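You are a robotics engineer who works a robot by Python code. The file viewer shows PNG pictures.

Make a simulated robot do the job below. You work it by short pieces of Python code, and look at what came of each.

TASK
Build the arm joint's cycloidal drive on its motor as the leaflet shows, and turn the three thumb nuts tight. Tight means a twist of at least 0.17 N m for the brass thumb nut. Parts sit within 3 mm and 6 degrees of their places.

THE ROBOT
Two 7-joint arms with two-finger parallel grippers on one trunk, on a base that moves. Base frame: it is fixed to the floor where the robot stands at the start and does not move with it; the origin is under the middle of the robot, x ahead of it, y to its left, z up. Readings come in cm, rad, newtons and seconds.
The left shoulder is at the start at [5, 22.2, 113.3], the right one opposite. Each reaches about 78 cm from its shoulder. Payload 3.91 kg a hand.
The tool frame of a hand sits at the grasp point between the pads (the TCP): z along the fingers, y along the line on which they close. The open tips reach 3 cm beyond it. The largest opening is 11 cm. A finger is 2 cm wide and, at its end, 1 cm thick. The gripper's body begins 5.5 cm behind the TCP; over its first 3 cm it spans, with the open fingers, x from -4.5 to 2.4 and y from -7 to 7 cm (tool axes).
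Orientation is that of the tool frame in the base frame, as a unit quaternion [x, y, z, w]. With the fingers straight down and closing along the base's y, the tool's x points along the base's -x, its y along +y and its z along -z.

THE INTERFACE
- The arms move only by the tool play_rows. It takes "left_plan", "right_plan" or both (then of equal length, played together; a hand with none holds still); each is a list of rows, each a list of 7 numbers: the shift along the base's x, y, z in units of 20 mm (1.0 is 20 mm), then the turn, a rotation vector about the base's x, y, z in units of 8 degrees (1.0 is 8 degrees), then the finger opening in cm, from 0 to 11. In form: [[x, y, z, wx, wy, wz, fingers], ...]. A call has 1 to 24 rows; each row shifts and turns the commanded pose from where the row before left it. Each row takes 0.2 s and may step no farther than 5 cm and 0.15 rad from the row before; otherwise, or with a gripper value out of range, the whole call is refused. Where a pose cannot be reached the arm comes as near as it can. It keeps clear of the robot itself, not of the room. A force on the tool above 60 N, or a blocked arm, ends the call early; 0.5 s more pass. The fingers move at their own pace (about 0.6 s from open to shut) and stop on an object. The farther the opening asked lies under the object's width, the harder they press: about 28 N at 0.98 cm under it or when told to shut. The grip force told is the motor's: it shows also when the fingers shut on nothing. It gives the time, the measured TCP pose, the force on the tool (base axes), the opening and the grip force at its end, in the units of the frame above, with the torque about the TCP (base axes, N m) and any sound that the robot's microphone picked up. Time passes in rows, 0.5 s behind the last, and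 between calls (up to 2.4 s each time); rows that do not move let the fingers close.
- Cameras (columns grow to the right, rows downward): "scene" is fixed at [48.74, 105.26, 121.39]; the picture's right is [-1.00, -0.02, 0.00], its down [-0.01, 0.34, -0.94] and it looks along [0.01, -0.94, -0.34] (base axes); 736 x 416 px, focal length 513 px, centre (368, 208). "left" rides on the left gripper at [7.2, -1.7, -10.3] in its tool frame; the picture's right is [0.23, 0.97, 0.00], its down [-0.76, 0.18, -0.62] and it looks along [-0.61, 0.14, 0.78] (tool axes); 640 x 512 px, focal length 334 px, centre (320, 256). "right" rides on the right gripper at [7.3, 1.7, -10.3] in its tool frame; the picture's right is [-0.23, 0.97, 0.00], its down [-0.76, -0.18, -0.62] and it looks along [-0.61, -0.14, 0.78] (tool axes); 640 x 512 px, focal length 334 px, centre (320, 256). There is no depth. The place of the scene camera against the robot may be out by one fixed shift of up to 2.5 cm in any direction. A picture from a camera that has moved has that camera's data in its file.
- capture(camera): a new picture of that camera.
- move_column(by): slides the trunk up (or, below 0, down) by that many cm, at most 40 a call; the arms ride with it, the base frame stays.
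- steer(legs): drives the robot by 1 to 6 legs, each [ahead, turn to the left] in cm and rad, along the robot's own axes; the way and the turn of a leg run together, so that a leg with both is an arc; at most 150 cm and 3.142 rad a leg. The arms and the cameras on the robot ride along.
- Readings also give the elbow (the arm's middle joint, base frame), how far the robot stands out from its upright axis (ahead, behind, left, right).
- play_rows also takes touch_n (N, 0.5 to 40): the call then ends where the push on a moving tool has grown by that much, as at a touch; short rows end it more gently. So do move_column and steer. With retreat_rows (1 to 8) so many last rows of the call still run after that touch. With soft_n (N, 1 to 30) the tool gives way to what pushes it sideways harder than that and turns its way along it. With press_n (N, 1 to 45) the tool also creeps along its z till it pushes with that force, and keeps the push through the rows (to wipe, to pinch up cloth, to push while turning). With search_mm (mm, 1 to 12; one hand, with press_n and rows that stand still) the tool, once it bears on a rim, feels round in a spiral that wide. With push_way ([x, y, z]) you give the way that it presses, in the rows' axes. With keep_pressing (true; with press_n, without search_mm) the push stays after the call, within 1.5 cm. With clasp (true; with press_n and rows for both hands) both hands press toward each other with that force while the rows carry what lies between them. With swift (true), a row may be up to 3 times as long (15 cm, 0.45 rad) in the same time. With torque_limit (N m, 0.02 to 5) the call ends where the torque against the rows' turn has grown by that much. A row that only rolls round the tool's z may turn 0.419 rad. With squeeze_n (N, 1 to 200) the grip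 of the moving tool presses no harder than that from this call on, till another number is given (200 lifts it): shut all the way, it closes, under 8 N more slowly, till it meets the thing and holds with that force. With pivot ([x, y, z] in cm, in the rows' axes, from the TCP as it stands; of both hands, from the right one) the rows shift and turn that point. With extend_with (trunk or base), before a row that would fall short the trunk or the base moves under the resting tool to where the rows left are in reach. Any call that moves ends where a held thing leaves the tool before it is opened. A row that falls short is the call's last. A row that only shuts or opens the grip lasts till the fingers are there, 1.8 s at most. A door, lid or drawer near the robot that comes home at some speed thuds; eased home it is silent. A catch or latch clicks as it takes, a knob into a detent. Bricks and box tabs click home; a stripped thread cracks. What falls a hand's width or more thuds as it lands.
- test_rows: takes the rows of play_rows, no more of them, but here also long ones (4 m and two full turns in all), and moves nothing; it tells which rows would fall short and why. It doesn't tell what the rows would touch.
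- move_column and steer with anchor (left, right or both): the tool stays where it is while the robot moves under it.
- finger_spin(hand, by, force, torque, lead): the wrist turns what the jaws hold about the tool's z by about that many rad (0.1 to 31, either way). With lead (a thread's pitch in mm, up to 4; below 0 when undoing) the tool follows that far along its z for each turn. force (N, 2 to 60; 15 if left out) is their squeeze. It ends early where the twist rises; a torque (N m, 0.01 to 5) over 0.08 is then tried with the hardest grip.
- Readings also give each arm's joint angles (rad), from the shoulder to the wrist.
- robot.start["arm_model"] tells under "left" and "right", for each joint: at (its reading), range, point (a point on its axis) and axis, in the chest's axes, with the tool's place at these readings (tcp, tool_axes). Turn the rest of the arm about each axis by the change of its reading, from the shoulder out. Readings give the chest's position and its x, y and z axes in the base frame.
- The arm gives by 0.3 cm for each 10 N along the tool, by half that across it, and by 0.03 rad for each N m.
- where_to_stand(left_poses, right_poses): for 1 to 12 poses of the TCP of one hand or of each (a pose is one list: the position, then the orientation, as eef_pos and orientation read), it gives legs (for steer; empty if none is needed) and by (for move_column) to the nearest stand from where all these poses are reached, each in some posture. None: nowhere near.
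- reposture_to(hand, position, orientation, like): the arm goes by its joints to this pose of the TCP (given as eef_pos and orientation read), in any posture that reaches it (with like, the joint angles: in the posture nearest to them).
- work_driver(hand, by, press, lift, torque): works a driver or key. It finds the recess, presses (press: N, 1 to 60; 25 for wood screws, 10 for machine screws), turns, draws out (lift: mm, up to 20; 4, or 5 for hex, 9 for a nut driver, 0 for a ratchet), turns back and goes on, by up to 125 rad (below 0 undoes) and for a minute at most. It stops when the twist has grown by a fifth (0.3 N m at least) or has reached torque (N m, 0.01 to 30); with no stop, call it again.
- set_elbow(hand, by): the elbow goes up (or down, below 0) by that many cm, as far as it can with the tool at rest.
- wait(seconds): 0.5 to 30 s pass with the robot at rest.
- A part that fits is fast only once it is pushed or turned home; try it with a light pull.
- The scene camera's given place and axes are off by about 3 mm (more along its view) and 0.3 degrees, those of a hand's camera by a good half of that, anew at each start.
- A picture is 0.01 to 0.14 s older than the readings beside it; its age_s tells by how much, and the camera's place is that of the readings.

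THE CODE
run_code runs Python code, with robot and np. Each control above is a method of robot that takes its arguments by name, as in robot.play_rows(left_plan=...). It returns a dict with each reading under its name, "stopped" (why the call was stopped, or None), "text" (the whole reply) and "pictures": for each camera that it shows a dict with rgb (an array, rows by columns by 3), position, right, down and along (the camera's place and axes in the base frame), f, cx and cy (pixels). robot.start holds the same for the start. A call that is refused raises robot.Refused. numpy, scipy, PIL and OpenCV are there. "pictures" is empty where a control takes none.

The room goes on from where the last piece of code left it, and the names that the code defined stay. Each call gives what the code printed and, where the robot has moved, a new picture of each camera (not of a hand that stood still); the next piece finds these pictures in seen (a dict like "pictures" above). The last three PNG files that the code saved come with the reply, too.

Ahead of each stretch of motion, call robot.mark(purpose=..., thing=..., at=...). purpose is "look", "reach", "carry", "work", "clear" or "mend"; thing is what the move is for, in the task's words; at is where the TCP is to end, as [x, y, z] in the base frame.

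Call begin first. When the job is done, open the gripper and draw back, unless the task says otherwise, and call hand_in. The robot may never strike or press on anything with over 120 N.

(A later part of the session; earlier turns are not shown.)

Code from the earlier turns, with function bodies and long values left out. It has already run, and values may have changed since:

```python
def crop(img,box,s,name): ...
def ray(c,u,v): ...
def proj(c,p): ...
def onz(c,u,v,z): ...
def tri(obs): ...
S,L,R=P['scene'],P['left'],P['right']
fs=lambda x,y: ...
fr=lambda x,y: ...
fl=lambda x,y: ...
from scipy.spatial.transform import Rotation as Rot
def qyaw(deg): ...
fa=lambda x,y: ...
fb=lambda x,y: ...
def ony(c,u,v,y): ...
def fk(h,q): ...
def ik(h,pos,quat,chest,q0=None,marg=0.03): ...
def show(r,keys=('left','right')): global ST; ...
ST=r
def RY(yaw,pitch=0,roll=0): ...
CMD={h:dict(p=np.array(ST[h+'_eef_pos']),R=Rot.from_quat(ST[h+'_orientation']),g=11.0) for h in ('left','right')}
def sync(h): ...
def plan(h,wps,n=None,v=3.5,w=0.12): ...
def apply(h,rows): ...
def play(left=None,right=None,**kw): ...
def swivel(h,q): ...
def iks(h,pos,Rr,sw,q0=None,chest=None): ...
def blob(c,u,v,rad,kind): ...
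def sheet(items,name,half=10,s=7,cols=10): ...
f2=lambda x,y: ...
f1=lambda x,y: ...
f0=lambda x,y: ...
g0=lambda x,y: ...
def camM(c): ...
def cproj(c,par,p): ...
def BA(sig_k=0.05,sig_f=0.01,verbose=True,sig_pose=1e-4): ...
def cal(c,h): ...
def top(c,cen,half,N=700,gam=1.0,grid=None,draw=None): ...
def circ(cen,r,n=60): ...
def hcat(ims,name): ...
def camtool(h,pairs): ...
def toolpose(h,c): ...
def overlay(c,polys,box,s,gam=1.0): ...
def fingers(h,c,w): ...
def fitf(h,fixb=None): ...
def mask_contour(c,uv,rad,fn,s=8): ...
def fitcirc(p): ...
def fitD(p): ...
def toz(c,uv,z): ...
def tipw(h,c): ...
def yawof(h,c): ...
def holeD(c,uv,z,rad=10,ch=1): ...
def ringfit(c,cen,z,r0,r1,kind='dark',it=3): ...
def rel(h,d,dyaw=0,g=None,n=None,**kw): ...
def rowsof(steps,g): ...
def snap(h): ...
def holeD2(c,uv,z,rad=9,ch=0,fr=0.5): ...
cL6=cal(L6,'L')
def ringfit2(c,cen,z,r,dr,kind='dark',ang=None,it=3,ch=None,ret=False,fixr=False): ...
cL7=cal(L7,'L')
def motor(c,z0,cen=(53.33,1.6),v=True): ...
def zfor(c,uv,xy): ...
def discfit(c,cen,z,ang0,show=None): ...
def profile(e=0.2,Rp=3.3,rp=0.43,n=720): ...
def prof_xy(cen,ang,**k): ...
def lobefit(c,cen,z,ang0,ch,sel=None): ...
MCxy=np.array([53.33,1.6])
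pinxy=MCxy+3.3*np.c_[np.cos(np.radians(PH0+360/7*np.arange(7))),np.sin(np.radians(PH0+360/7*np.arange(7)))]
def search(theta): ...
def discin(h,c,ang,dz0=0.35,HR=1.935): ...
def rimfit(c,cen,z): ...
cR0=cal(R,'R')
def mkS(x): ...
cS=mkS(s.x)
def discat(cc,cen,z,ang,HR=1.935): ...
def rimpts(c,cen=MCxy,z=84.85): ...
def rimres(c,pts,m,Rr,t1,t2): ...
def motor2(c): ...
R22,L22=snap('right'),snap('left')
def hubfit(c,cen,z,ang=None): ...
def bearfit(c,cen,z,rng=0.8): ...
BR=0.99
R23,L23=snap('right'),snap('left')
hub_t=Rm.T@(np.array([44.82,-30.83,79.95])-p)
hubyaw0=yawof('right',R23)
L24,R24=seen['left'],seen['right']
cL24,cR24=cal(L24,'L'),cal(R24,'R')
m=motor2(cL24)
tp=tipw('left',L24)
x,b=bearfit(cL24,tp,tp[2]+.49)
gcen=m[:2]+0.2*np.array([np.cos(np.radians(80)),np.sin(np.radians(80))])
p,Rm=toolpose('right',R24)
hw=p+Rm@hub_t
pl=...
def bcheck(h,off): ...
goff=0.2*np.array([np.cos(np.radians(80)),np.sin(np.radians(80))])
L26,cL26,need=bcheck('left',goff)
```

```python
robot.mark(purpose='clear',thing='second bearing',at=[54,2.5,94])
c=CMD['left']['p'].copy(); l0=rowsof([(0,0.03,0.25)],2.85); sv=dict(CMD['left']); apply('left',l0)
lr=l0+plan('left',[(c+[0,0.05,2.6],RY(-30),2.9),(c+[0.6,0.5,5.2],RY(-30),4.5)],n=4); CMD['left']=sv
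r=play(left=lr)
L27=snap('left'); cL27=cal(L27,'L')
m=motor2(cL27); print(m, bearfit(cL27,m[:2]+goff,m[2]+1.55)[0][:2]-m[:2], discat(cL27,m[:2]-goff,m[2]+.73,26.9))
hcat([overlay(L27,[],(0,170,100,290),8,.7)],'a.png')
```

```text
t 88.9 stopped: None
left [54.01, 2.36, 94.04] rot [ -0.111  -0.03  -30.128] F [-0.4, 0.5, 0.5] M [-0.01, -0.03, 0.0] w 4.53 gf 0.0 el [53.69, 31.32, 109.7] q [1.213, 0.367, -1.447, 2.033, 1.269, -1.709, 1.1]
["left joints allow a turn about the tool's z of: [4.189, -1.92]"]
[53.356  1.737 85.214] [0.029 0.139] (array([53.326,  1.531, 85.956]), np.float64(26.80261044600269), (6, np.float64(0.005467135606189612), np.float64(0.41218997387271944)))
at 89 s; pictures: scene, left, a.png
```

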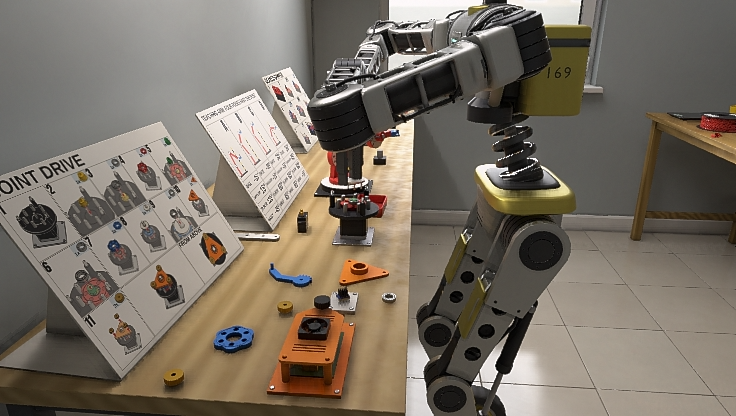

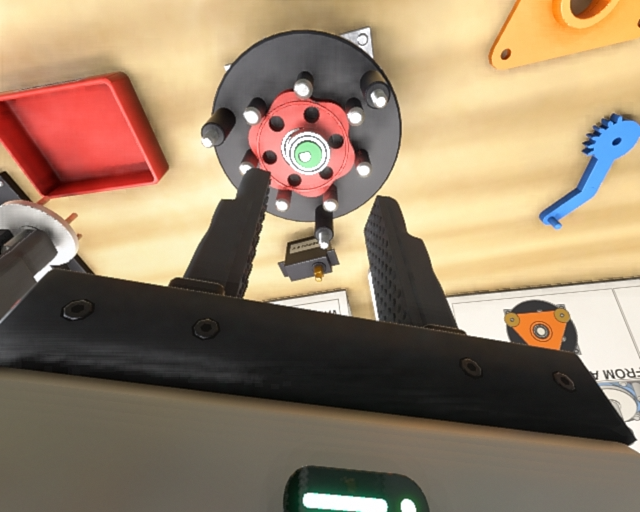

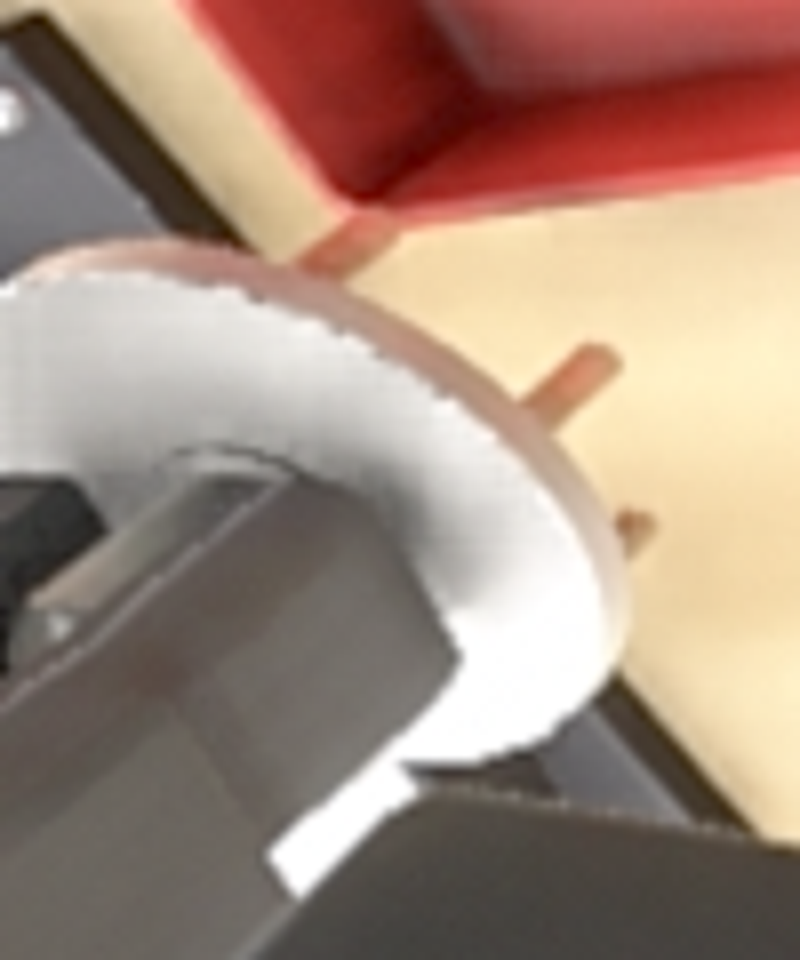

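```python
cv=lambda x,y:(x/8-.5,170+y/8-.5)
edge=[cv(*q) for q in [(40,279),(100,271),(160,276),(240,294),(320,324),(400,365),(460,408),(520,470),(570,535),(597,590),(612,650),(585,700),(540,738),(480,760)]]
z0=85.2
pe=toz(cL27,edge,z0); xc=fitcirc(pe); print('plate',xc, np.round(np.hypot(*(pe[:,:2]-xc[:2]).T)-xc[2],2))
x,pts=ringfit2(cL27,xc,z0,xc[2],0.15,'down',ch=[0,0,1],ang=[(-50,175)],ret=True,fixr=False); print(x)
tips=[cv(378,226),cv(602,360),cv(637,522)]
for dz in (1.9,2.05,2.2):
    pt=toz(cL27,tips,z0-dz); d=pt[:,:2]-x[:2]; print(dz,np.hypot(*d.T),np.degrees(np.arctan2(d[:,1],d[:,0])),'chords',np.degrees(np.arctan2(*np.diff(pt[:,:2],axis=0).T[::-1])),np.hypot(*np.diff(pt[:,:2],axis=0).T))
t24=[(237/10-.5,215+190/10-.5),(554/10-.5,215+362/10-.5)]; pt=toz(cL24,t24,z0-2.05); print(pt,np.degrees(np.arctan2(*np.diff(pt[:,:2],axis=0).T[::-1])),np.hypot(*np.diff(pt[:,:2],axis=0).T))
def hubdraw(c,cen,zt,ang,Lp=2.05): return [np.c_[circ(cen,2.6),np.full(60,zt)]]+[np.c_[circ(np.array(cen[:2])+1.935*np.array([np.cos(a),np.sin(a)]),.17),np.full(60,zt-Lp)] for a in np.radians(ang+60*np.arange(6))]
overlay(cL27,hubdraw(cL27,x,z0,33),(0,180,100,280),12,.7).save('a.png')
robot.mark(purpose='reach',thing='blue disc',at=[69.6,41.4,81.5])
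lr=plan('left',[([59,15,94],RY(-20),6),([68,37,88.5],RY(2),7.4),([69.45,41.45,83.3],RY(4.6),7.4)],n=14)
r=play(left=lr)
```

```text
plate [ 54.007 -18.632   2.626] [-0.    0.01  0.   -0.   -0.    0.01  0.01 -0.04 -0.02  0.01  0.08  0.01 -0.01 -0.  ]
[ 54.012 -18.593   2.614  53.   ]
1.9 [2.117 2.123 1.937] [144.687  90.32   35.579] chords [ 27.661 -32.12 ] [1.937 1.874]
2.05 [1.999 1.974 1.902] [147.723  88.898  30.652] chords [ 27.661 -32.12 ] [1.951 1.887]
2.2 [1.887 1.825 1.882] [151.131  87.243  25.582] chords [ 27.661 -32.12 ] [1.965 1.901]
[[ 52.245 -17.605  83.15 ]
 [ 53.955 -16.724  83.15 ]] [27.246] [1.924]
t 92.2 stopped: None
left [69.43, 41.45, 82.88] rot [-0.339  0.128  4.585] F [0.3, -0.5, -0.5] M [0.0, 0.04, -0.03] w 7.42 gf 0.1 el [42.19, 46.35, 110.99] q [1.049, 1.007, -1.356, 1.255, 1.382, -1.267, 0.325]
["left joints allow a turn about the tool's z of: [3.316, -2.618]"]
at 92 s; pictures: scene, left, a.png
```

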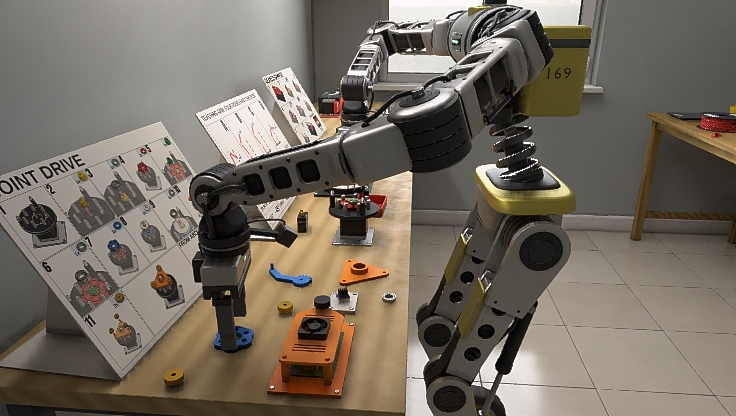

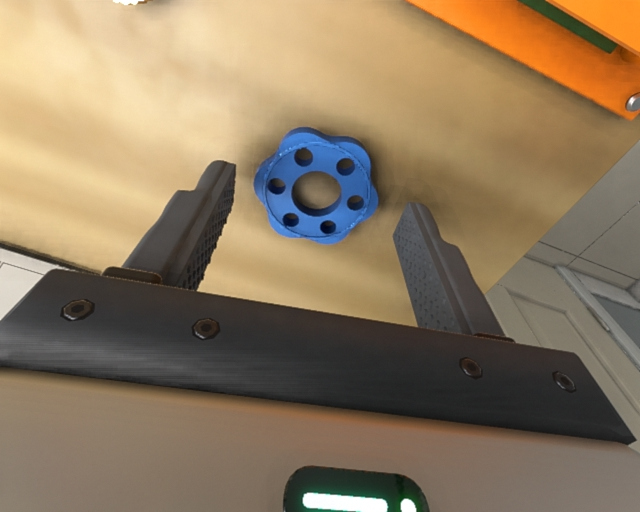

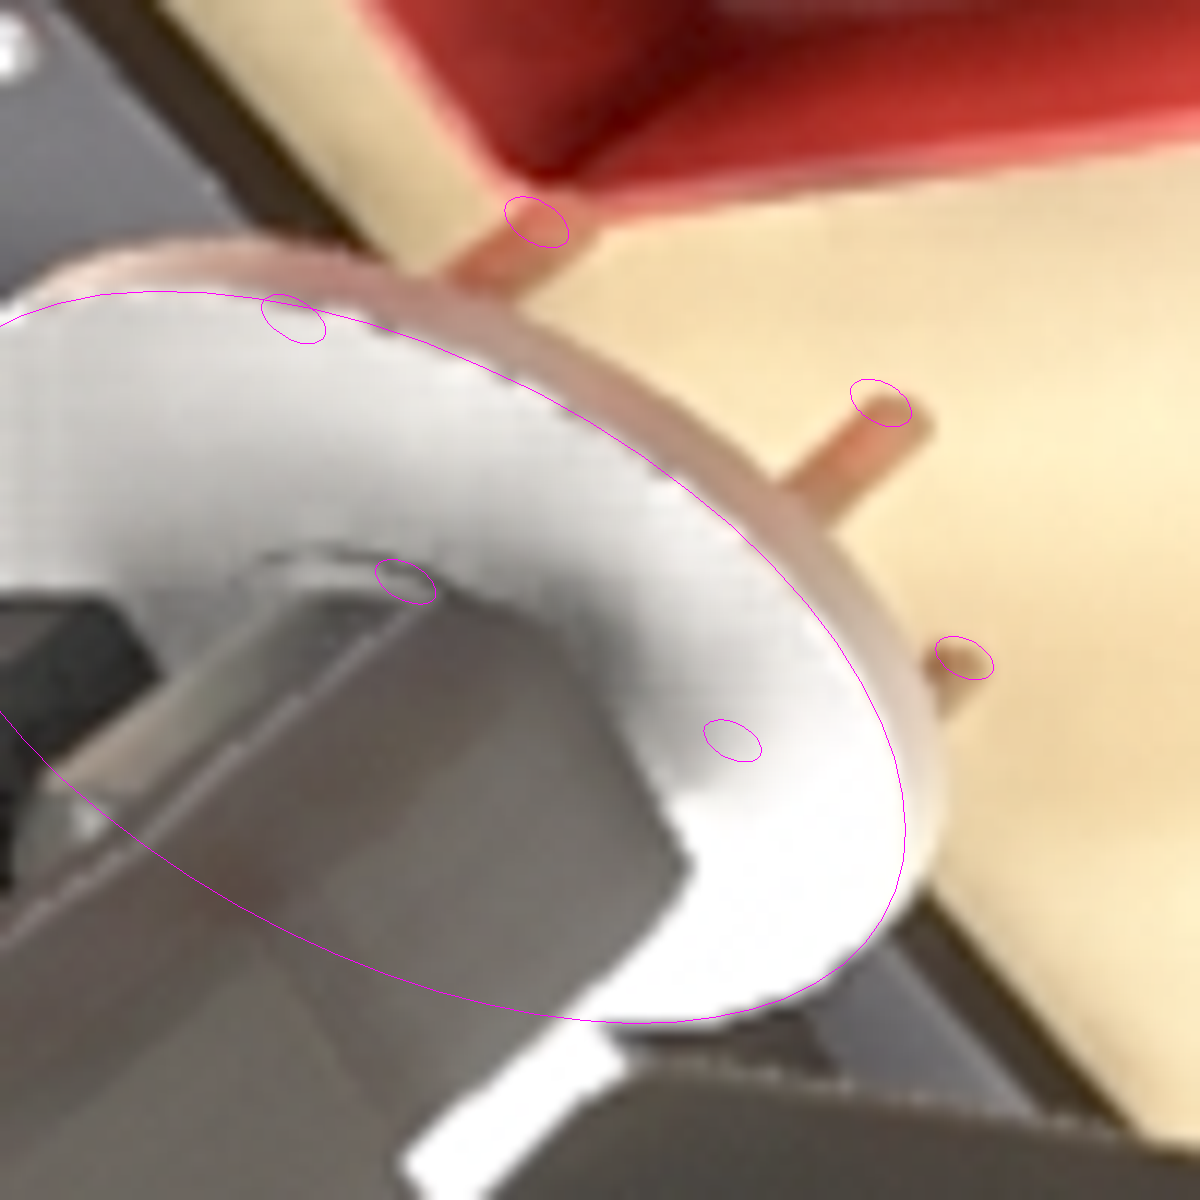

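```python
L28=seen['left']; cL28=cal(L28,'L'); d,ang,q=discat(cL28,onz(cL28,317,193,78.75),78.75,34.6); tp=tipw('left',L28); print(d,ang,q,tp,yawof('left',L28))
top(cL28,d,4.5,N=700,grid=1,gam=.7,draw=[prof_xy(d,ang,rp=.46)]).save('a.png')
dv=d-tp+[0,0,-0.33]; print(dv)
assert q[0]==6 and abs(dv[:2]).max()<0.8 and -2.0<dv[2]<-1.0
r=play(left=rowsof([dv*[.5,.5,.3],dv*[.4,.4,.35],dv*[.1,.1,.25],dv*[0,0,.1]],7.0)+rowsof([(0,0,0)],6.8)+rowsof([(0,0,0)],0))
L29=snap('left'); cL29=cal(L29,'L'); dc,ang=discin('left',L29,34.6); print(tipw('left',L29),yawof('left',L29))
top(cL29,dc,4.5,N=700,grid=1,gam=.7,draw=[prof_xy(dc,ang,rp=.46)]).save('b.png')
```

```text
[69.721 41.298 78.799] 34.68891329321006 (6, np.float64(0.003519756709556832), np.float64(0.41655359831300603)) [69.468 41.418 79.959] [-0.353  0.012  4.625]
[ 0.253 -0.12  -1.49 ]
t 94.2 stopped: None
left [69.56, 41.14, 81.4] rot [ 0.115 -0.005  4.586] F [0.0, 0.8, -0.1] M [-0.02, 0.05, 0.02] w 5.91 gf 28.2 el [42.75, 45.79, 109.97] q [1.03, 0.974, -1.361, 1.211, 1.37, -1.239, 0.318]
["left joints allow a turn about the tool's z of: [3.316, -2.618]"]
disc (array([69.733, 41.123]), np.float64(1.9351864918384294), np.float64(34.74721094742168), 6, np.float64(0.0020614228889919324), np.float64(0.4182850297668376)) centre [69.733 41.123] z 78.85 above tip 0.382
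[69.767 41.155 78.467] [-0.014 -0.063  4.684]
at 94 s; pictures: scene, left, a.png, b.png
```

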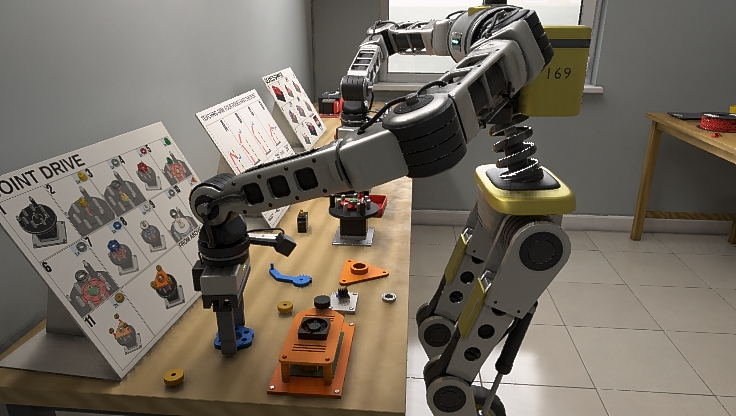

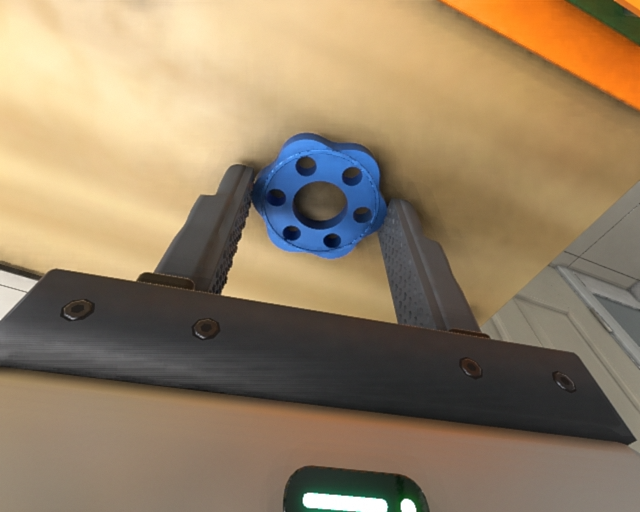

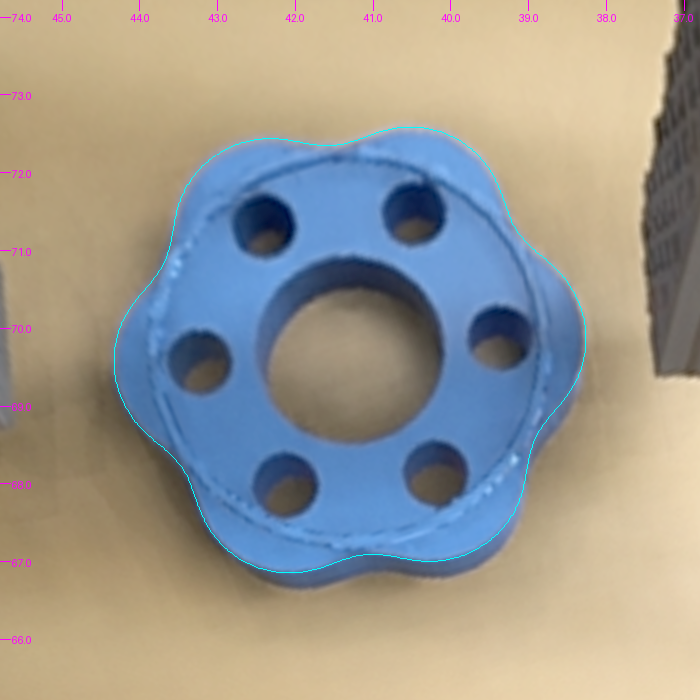

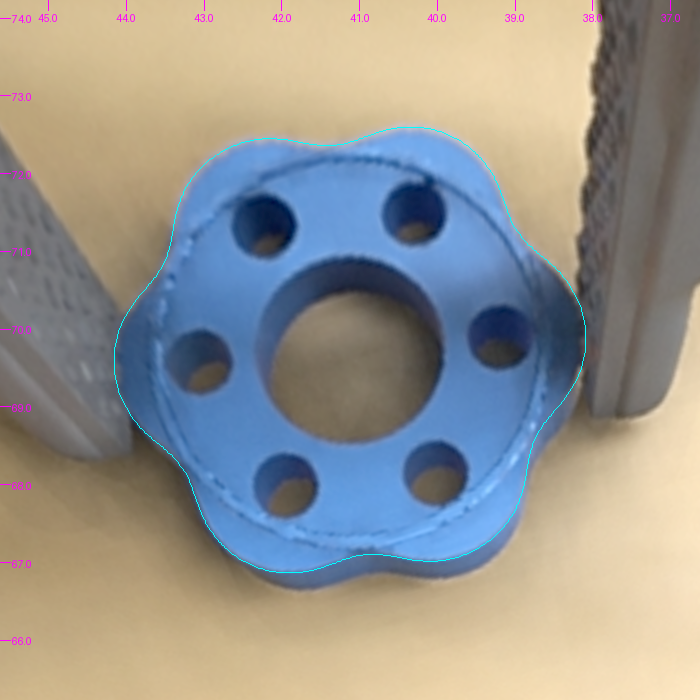

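```python
p,Rm=toolpose('left',L29); disc_t=Rm.T@(dc-p); print(disc_t)
CMD['left']['p']=0.5*(p+np.array(ST['left_eef_pos'])); 
yaw=4.6+(26.85-ang); tg=np.array([53.38,1.77,0])-RY(yaw).as_matrix()@disc_t
robot.mark(purpose='carry',thing='blue disc',at=[tg[0],tg[1],89.9])
c=CMD['left']['p']
lr=plan('left',[(c+[-.3,-.5,4],RY(4),0),([66,32,91],RY(3),0),([tg[0]+1.2,tg[1]+3.5,93.4],RY(yaw),0),([tg[0],tg[1],92.3],RY(yaw),0),([tg[0],tg[1],90.8],RY(yaw),0)],n=17)
r=play(left=lr)
boff=np.array([0.03,0.165])
def dcheck(h,off,dz):
    c=snap(h); cc=cal(c,h[0].upper()); m=motor2(cc); d,a=discin(h,c,26.9,dz); need=m[:2]+off-d[:2]
    print('motor',m,'need',need,'angle',round(a,2),'tip above plate',round(tipw(h,c)[2]-m[2],3),'disc top above plate',round(d[2]-m[2],3)); return c,cc,need,m
L30,cL30,need,m=dcheck('left',boff,0.38)
overlay(cL30,[np.c_[circ(q-MCxy+m[:2],.25),np.full(60,m[2]+1.82)] for q in pinxy],(190,40,450,290),4,0.6).save('a.png')
```

```text
[ 0.019 -0.116  2.578]
t 98.0 stopped: None
left [53.4, 2.01, 90.83] rot [-0.105 -0.347 -3.093] F [0.3, 1.4, 0.2] M [0.03, -0.01, -0.03] w 5.91 gf 28.1 el [52.87, 30.79, 107.28] q [1.131, 0.36, -1.477, 2.023, 1.166, -1.682, 1.566]
["left joints allow a turn about the tool's z of: [4.712, -1.571]"]
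disc (array([53.321,  1.924]), np.float64(1.9345704145344496), np.float64(27.186444965879833), 6, np.float64(0.008105426367864342), np.float64(0.4110617809645926)) centre [53.323  1.925] z 88.376 above tip 0.368
motor [53.337  1.563 85.138] need [ 0.044 -0.197] angle 27.19 tip above plate 2.869 disc top above plate 3.238
at 98 s; pictures: scene, left, a.png
```

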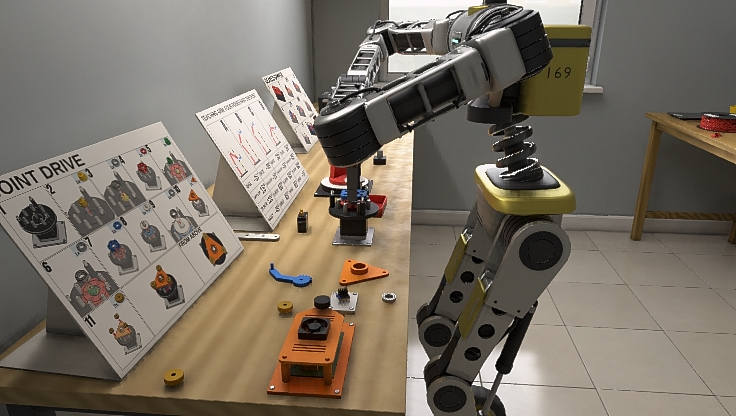

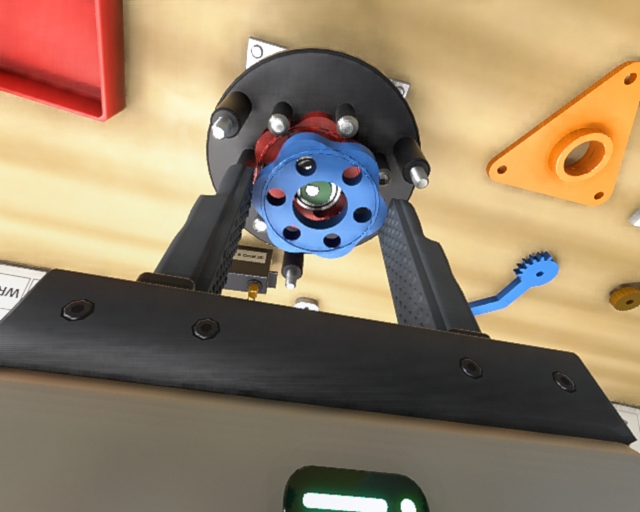

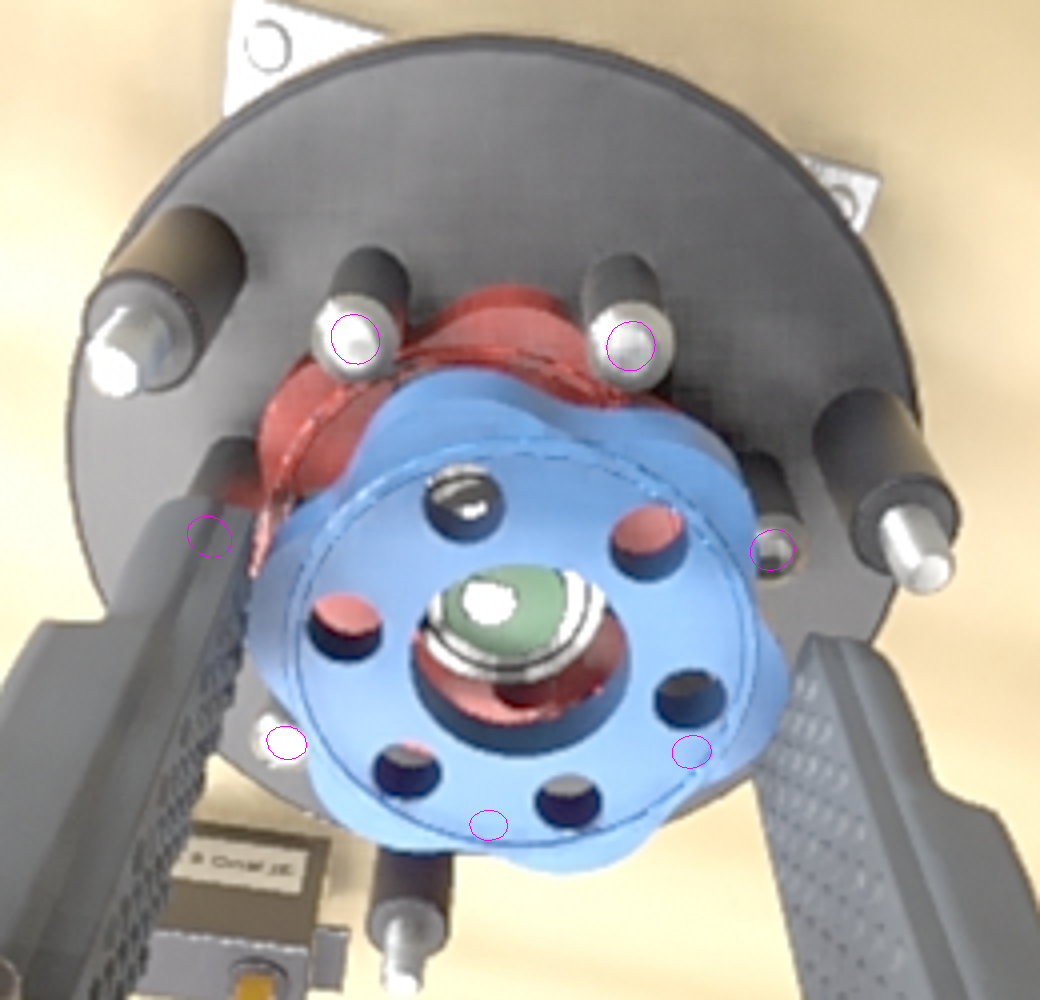

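```python
r=play(left=rowsof([(0.03,-0.12,-0.15,-0.15),(0.01,-0.07,-0.2),(0,0,-0.2)]+[(0,0,-0.1)]*8,0),touch_n=3)
L31,cL31,need,m=dcheck('left',boff,0.37)
overlay(cL31,[np.c_[circ(q-MCxy+m[:2],.25),np.full(60,m[2]+1.82)] for q in pinxy],(190,40,450,290),4,0.6).save('a.png')
```

```text
t 100.1 stopped: stopped in row 8 (left hand): the force on the tool changed by as much as was asked; the commanded pose now lies on the row's line, as far along as the tool got
left [53.5, 1.97, 90.02] rot [-0.222 -0.236 -3.551] F [-0.7, -0.3, -0.4] M [-0.01, 0.0, -0.05] w 5.91 gf 28.0 el [52.65, 31.1, 106.94] q [1.117, 0.356, -1.492, 2.007, 1.145, -1.665, 1.55]
["left joints allow a turn about the tool's z of: [4.712, -1.571]", "stopped in row 8 (left hand): the force on the tool changed by as much as was asked; the commanded pose now lies on the row's line, as far along as the tool got"]
disc (array([53.454,  1.743]), np.float64(1.9352670360496138), np.float64(26.58991879415053), 6, np.float64(0.00353074558865848), np.float64(0.4133936560093301)) centre [53.453  1.742] z 87.314 above tip 0.386
motor [53.434  1.545 84.977] need [ 0.011 -0.033] angle 26.59 tip above plate 1.951 disc top above plate 2.337
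at 100 s; pictures: scene, left, a.png
```

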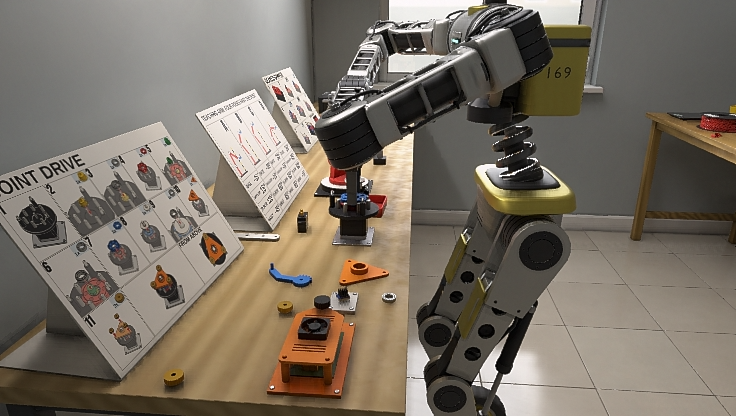

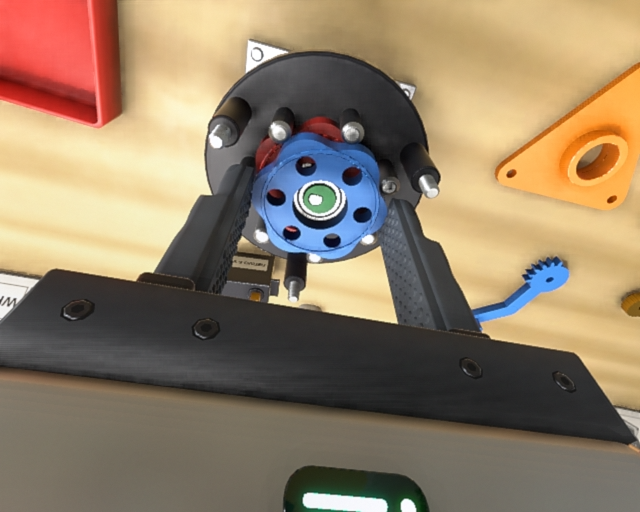

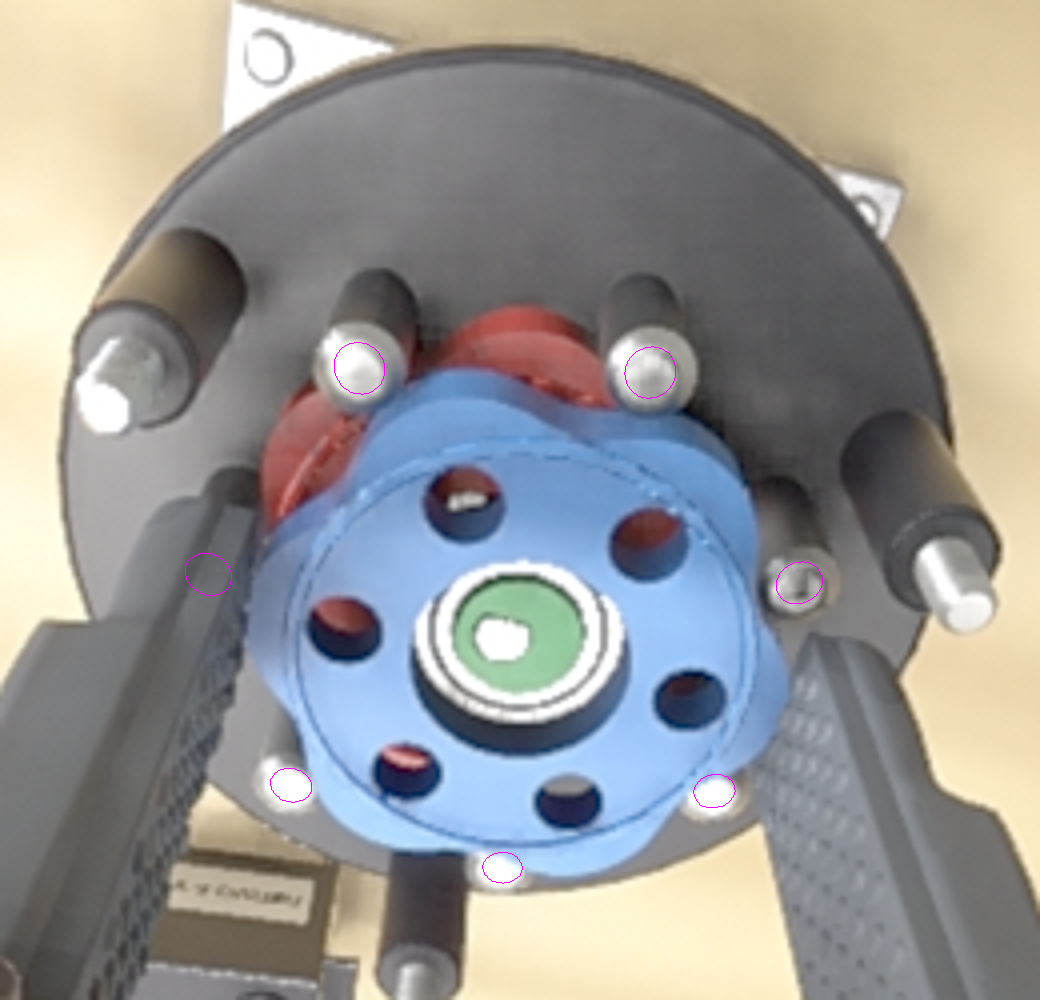

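```python
r=play(left=rowsof([(0,-0.02,0.02)],0)+rowsof([(0,0,0)],6.6))
L32,cL32,need,m=dcheck('left',boff,-0.35)
overlay(cL32,[],(190,40,450,290),4,0.6).save('a.png')
```

```text
t 100.7 stopped: None
left [53.5, 1.94, 90.04] rot [ 0.007 -0.229 -3.669] F [0.0, -1.1, 0.7] M [-0.03, 0.02, -0.01] w 6.62 gf 0.4 el [52.76, 30.58, 107.12] q [1.121, 0.351, -1.494, 2.004, 1.148, -1.672, 1.552]
["left joints allow a turn about the tool's z of: [4.712, -1.571]"]
disc (array([53.479,  1.798]), np.float64(1.9356162538618311), np.float64(25.58319748471533), 6, np.float64(0.0027348051437828024), np.float64(0.4122131128335231)) centre [53.476  1.798] z 86.736 above tip -0.309
motor [53.436  1.629 85.072] need [-0.011 -0.003] angle 25.58 tip above plate 1.973 disc top above plate 1.664
at 101 s; pictures: scene, left, a.png
```

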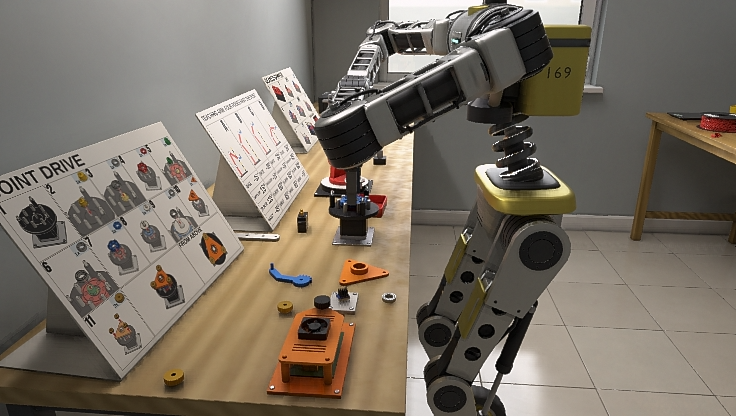

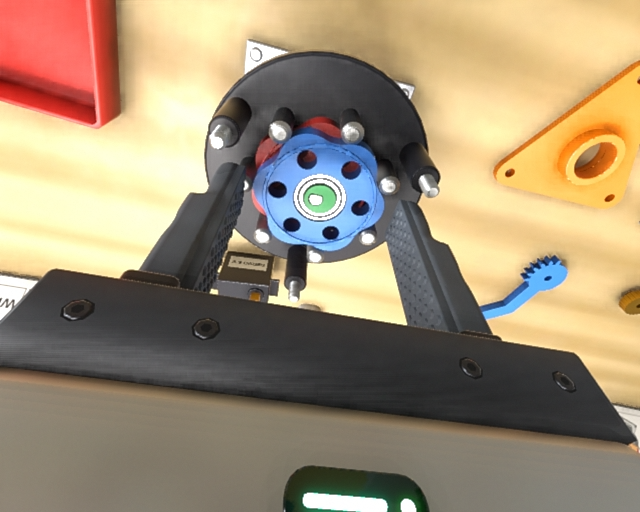

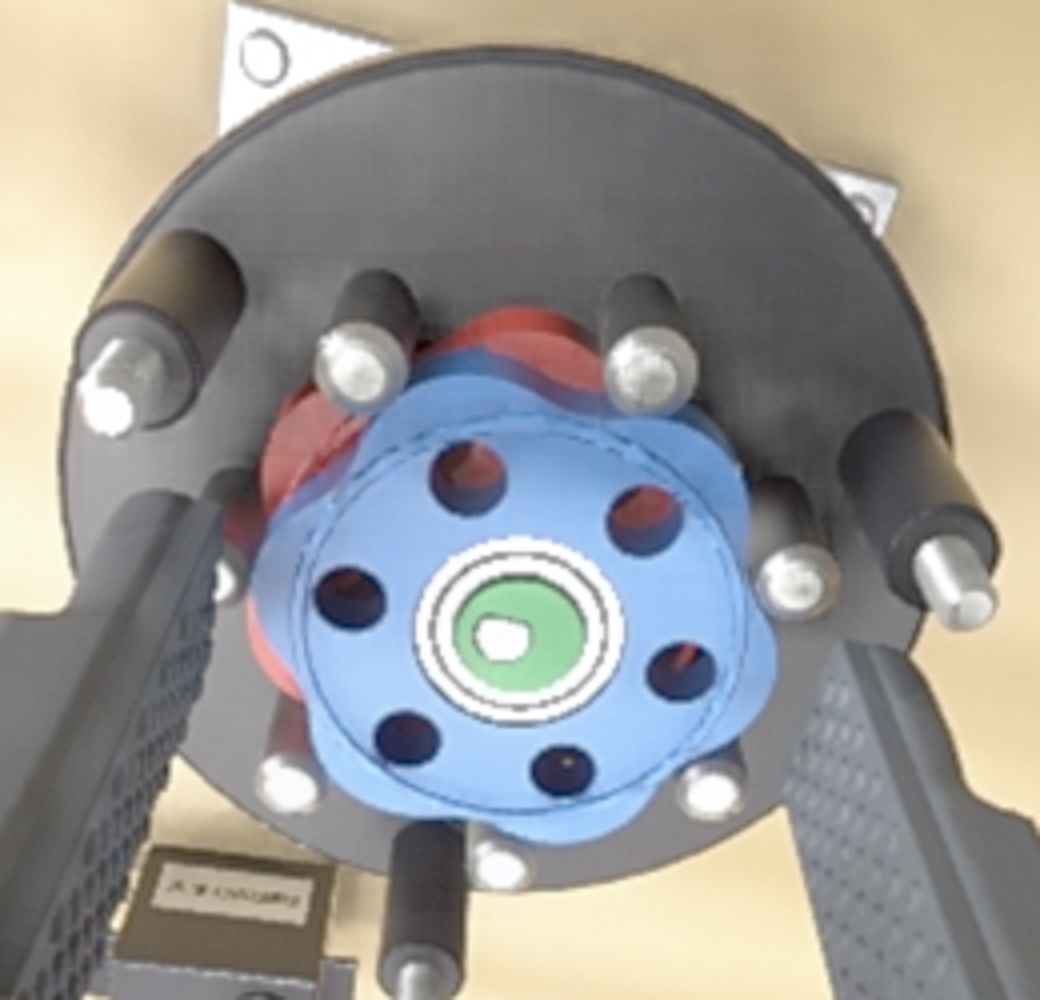

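```python
b3=[onz(cL6,590.5,253,78.65),onz(cL7,608,273,78.65),onz(cal(L,'L'),266,144,78.6),onz(cR0,539.5,113,78.45)]; print(b3)
b3=np.mean(b3,0)
CMD['right']['p']=0.5*(toolpose('right',R24)[0]+np.array(ST['right_eef_pos'])); CMD['right']['R']=Rot.from_matrix(toolpose('right',R24)[1])
yawH=-20.4; RH=Rot.from_euler('xyz',[0,0,yawH-hubyaw0[2]],degrees=True)*Rot.from_matrix(toolpose('right',R23)[1])   # hub level as it stood
tg=np.array([53.33,1.6,0])-RH.as_matrix()@hub_t
robot.mark(purpose='carry',thing='output hub (the left hand reaches for the third bearing)',at=[tg[0],tg[1],90.8])
c=CMD['left']['p']
lr=plan('left',[(c+[0,.3,2.6],RY(-3),6.6),([52,9,94],RY(-2),5.5),([48,24,90],RY(0),4),([b3[0]-.1,b3[1]+.1,83.3],RY(0),3.8)],n=13)
rr=rowsof([(0,0,0)]*2,0)+plan('right',[([54,-15,94],RH,0),([53.6,-4,95.6],RH,0),([tg[0],tg[1],94.5],RH,0),([tg[0],tg[1],92.7],RH,0)],n=11)
t=robot.test_rows(left_plan=lr,right_plan=rr)['text']; print(t)
if t.startswith('every'): r=play(left=lr,right=rr)
```

```text
[array([45.98 , 28.541, 78.65 ]), array([46.321, 28.484, 78.65 ]), array([46.116, 28.85 , 78.6  ]), array([46.143, 28.736, 78.45 ])]
every row is in reach
t 104.1 stopped: None
left [45.99, 28.73, 83.07] rot [0.    0.115 0.   ] F [-0.3, 0.3, 0.5] M [0.01, -0.01, -0.01] w 3.82 gf 0.1 el [32.18, 51.35, 114.08] q [0.777, 1.382, -1.508, 2.344, 0.934, -1.187, 1.086]
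right [53.21, 1.68, 92.78] rot [ -0.053  -0.359 -20.169] F [0.0, 0.8, -0.7] M [0.02, -0.04, 0.0] w 1.35 gf 28.3 el [56.39, -26.06, 118.45] q [1.56, 0.197, -1.817, 1.946, -1.679, 1.347, -1.026]
["left joints allow a turn about the tool's z of: [4.189, -1.92]", "right joints allow a turn about the tool's z of: [4.014, -1.92]"]
at 104 s; pictures: scene, right, left
```

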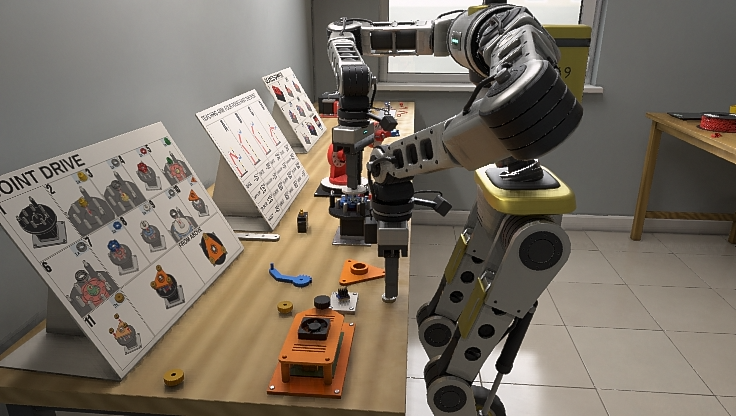

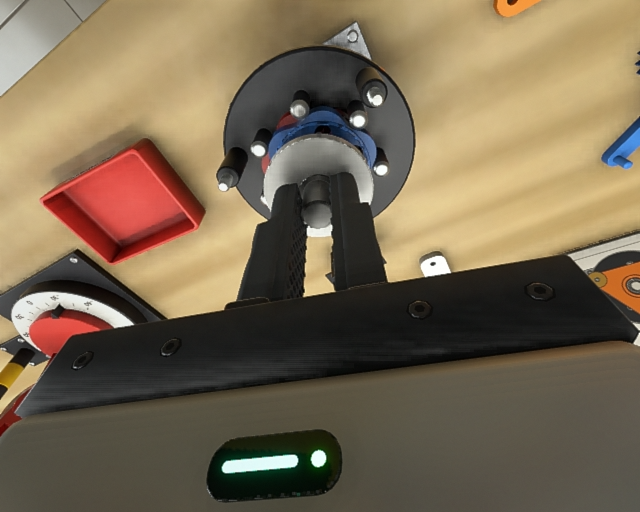

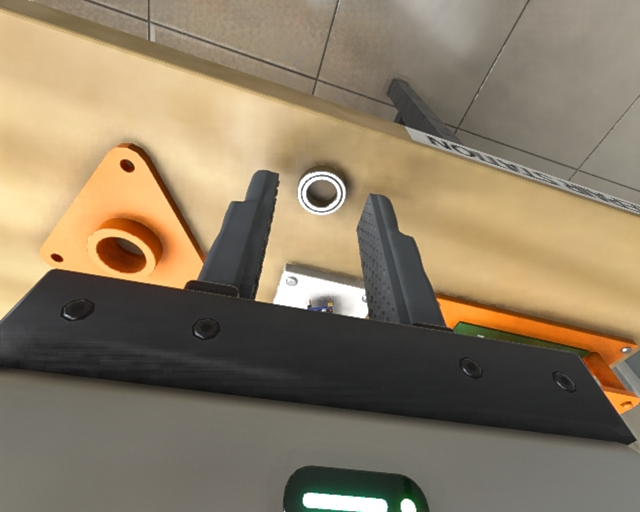

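```python
R33,L33=seen['right'],seen['left']; cR33,cL33=cal(R33,'R'),cal(L33,'L')
def hcheck(c=None):
    c=snap('right') if c is None else c; cc=cal(c,'R'); m=motor2(cc); p,Rm=toolpose('right',c); hw=p+Rm@hub_t
    print('motor',m,'hub',hw,'need',m[:2]+[.008,-.013]-hw[:2],'hub top above plate',round(hw[2]-m[2],3),'yaw',yawof('right',c)); return c,cc,m,hw
for c in (R22,R23,R24,R33):
    cc=cal(c,'R'); p,Rm=toolpose('right',c); hw=p+Rm@hub_t; yw=yawof('right',c)[2]
    x=ringfit2(cc,hw,hw[2],2.6,0.12,'down',ch=[0,0,1],ang=[(yw+95,yw+235),(yw-20,yw-5)]); print(x,Rm.T@(np.r_[x[:2],hw[2]]-p))
_,_,m,hw=hcheck(R33)
overlay(cR33,[np.c_[circ(hw,2.6),np.full(60,hw[2])]]+[np.c_[circ(q-MCxy+m[:2],.25),np.full(60,m[2]+1.82)] for q in pinxy],(210,40,430,260),5,0.7).save('a.png')
x,b=bearfit(cL33,onz(cL33,322,193,78.65),78.65); print(x,b,tipw('left',L33))
overlay(dict(cS,rgb=seen['scene']['rgb']),[],(325,170,385,225),16).save('b.png')
```

```text
[ 44.565 -30.981   2.604  51.   ] [-0.014 -0.019  3.698]
[ 44.838 -30.816   2.586  56.   ] [-0.002  0.036  3.698]
[ 54.105 -18.704   2.59   49.   ] [0.001 0.007 3.698]
[53.26   1.646  2.586 42.   ] [-0.001  0.008  3.698]
motor [53.366  1.633 84.904] hub [53.263  1.651 89.1  ] need [ 0.111 -0.03 ] hub top above plate 4.196 yaw [  0.062  -0.313 -20.333]
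[ 46.23   28.77    0.988 144.   ] [46.245 28.774 78.62 ] [45.896 28.634 80.156]
at 104 s; pictures: a.png, b.png
```

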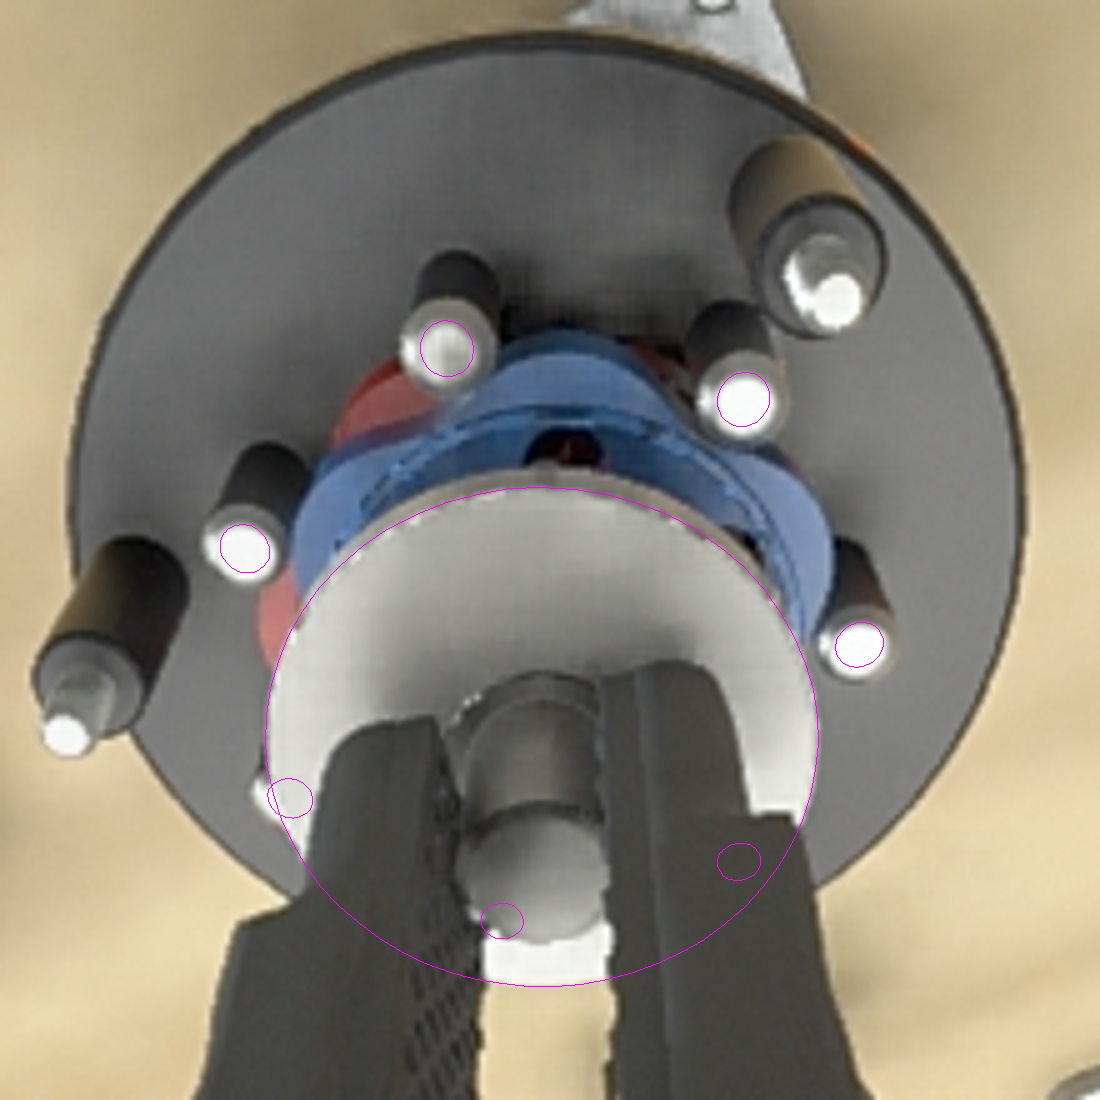

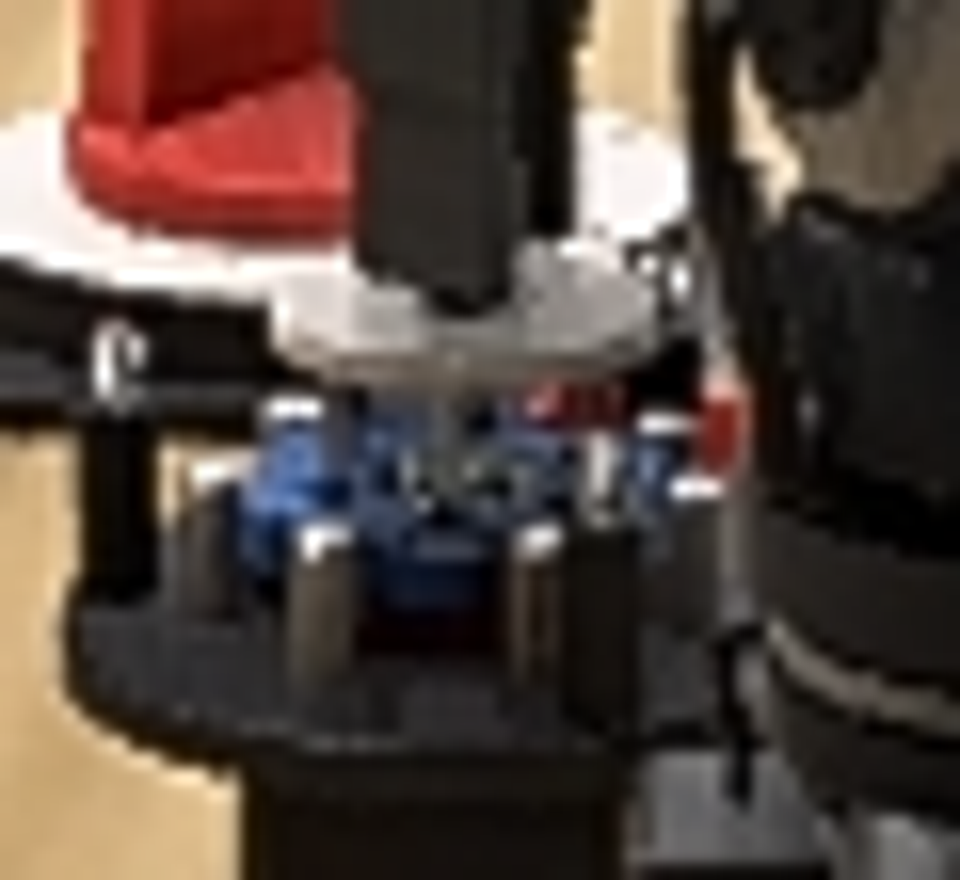

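```python
hub_t=hub_t+np.array([-0.04,-0.01,0.075])
lr=rowsof([(0.15,0.06,-0.35),(0.12,0.05,-0.4),(0.06,0.03,-0.4),(0,0,-0.35),(0,0,-0.25),(0,0,-0.15),(0,0,-0.08)],3.5)
rr=rowsof([(0.07,0.0,-0.1),(0.01,0,-0.12),(0,0,-0.12),(0,0,-0.14),(0,0,-0.16),(0,0,-0.18),(0,0,-0.18)],0)
r=play(left=lr,right=rr,touch_n=4)
R34,cR34,m,hw=hcheck()
L34=snap('left'); cL34=cal(L34,'L'); tp=tipw('left',L34); print(bearfit(cL34,tp,tp[2]+.45),tp)
overlay(cR34,[np.c_[circ(hw,2.6),np.full(60,hw[2])]],(240,80,400,240),6,0.7).save('a.png')
```

```text
t 105.9 stopped: None
left [46.25, 28.86, 81.34] rot [0.    0.115 0.   ] F [-0.7, 0.1, -0.5] M [-0.01, 0.03, 0.0] w 3.5 gf 0.0 el [33.02, 50.6, 113.5] q [0.738, 1.335, -1.531, 2.269, 0.885, -1.14, 1.086]
right [53.35, 1.6, 91.8] rot [ -0.053  -0.359 -20.169] F [-0.6, 0.1, 0.1] M [0.0, -0.02, 0.02] w 1.35 gf 27.5 el [56.54, -25.85, 118.22] q [1.532, 0.19, -1.852, 1.927, -1.717, 1.319, -1.026]
["left joints allow a turn about the tool's z of: [4.189, -1.92]", "right joints allow a turn about the tool's z of: [4.189, -1.92]"]
motor [53.345  1.721 84.915] hub [53.33   1.691 88.023] need [0.022 0.017] hub top above plate 3.108 yaw [  0.028  -0.366 -20.282]
(array([ 46.14 ,  28.638,   0.976, 144.   ]), array([46.246, 28.663, 78.626])) [46.209 28.663 78.364]
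at 106 s; pictures: scene, right, left, a.png
```

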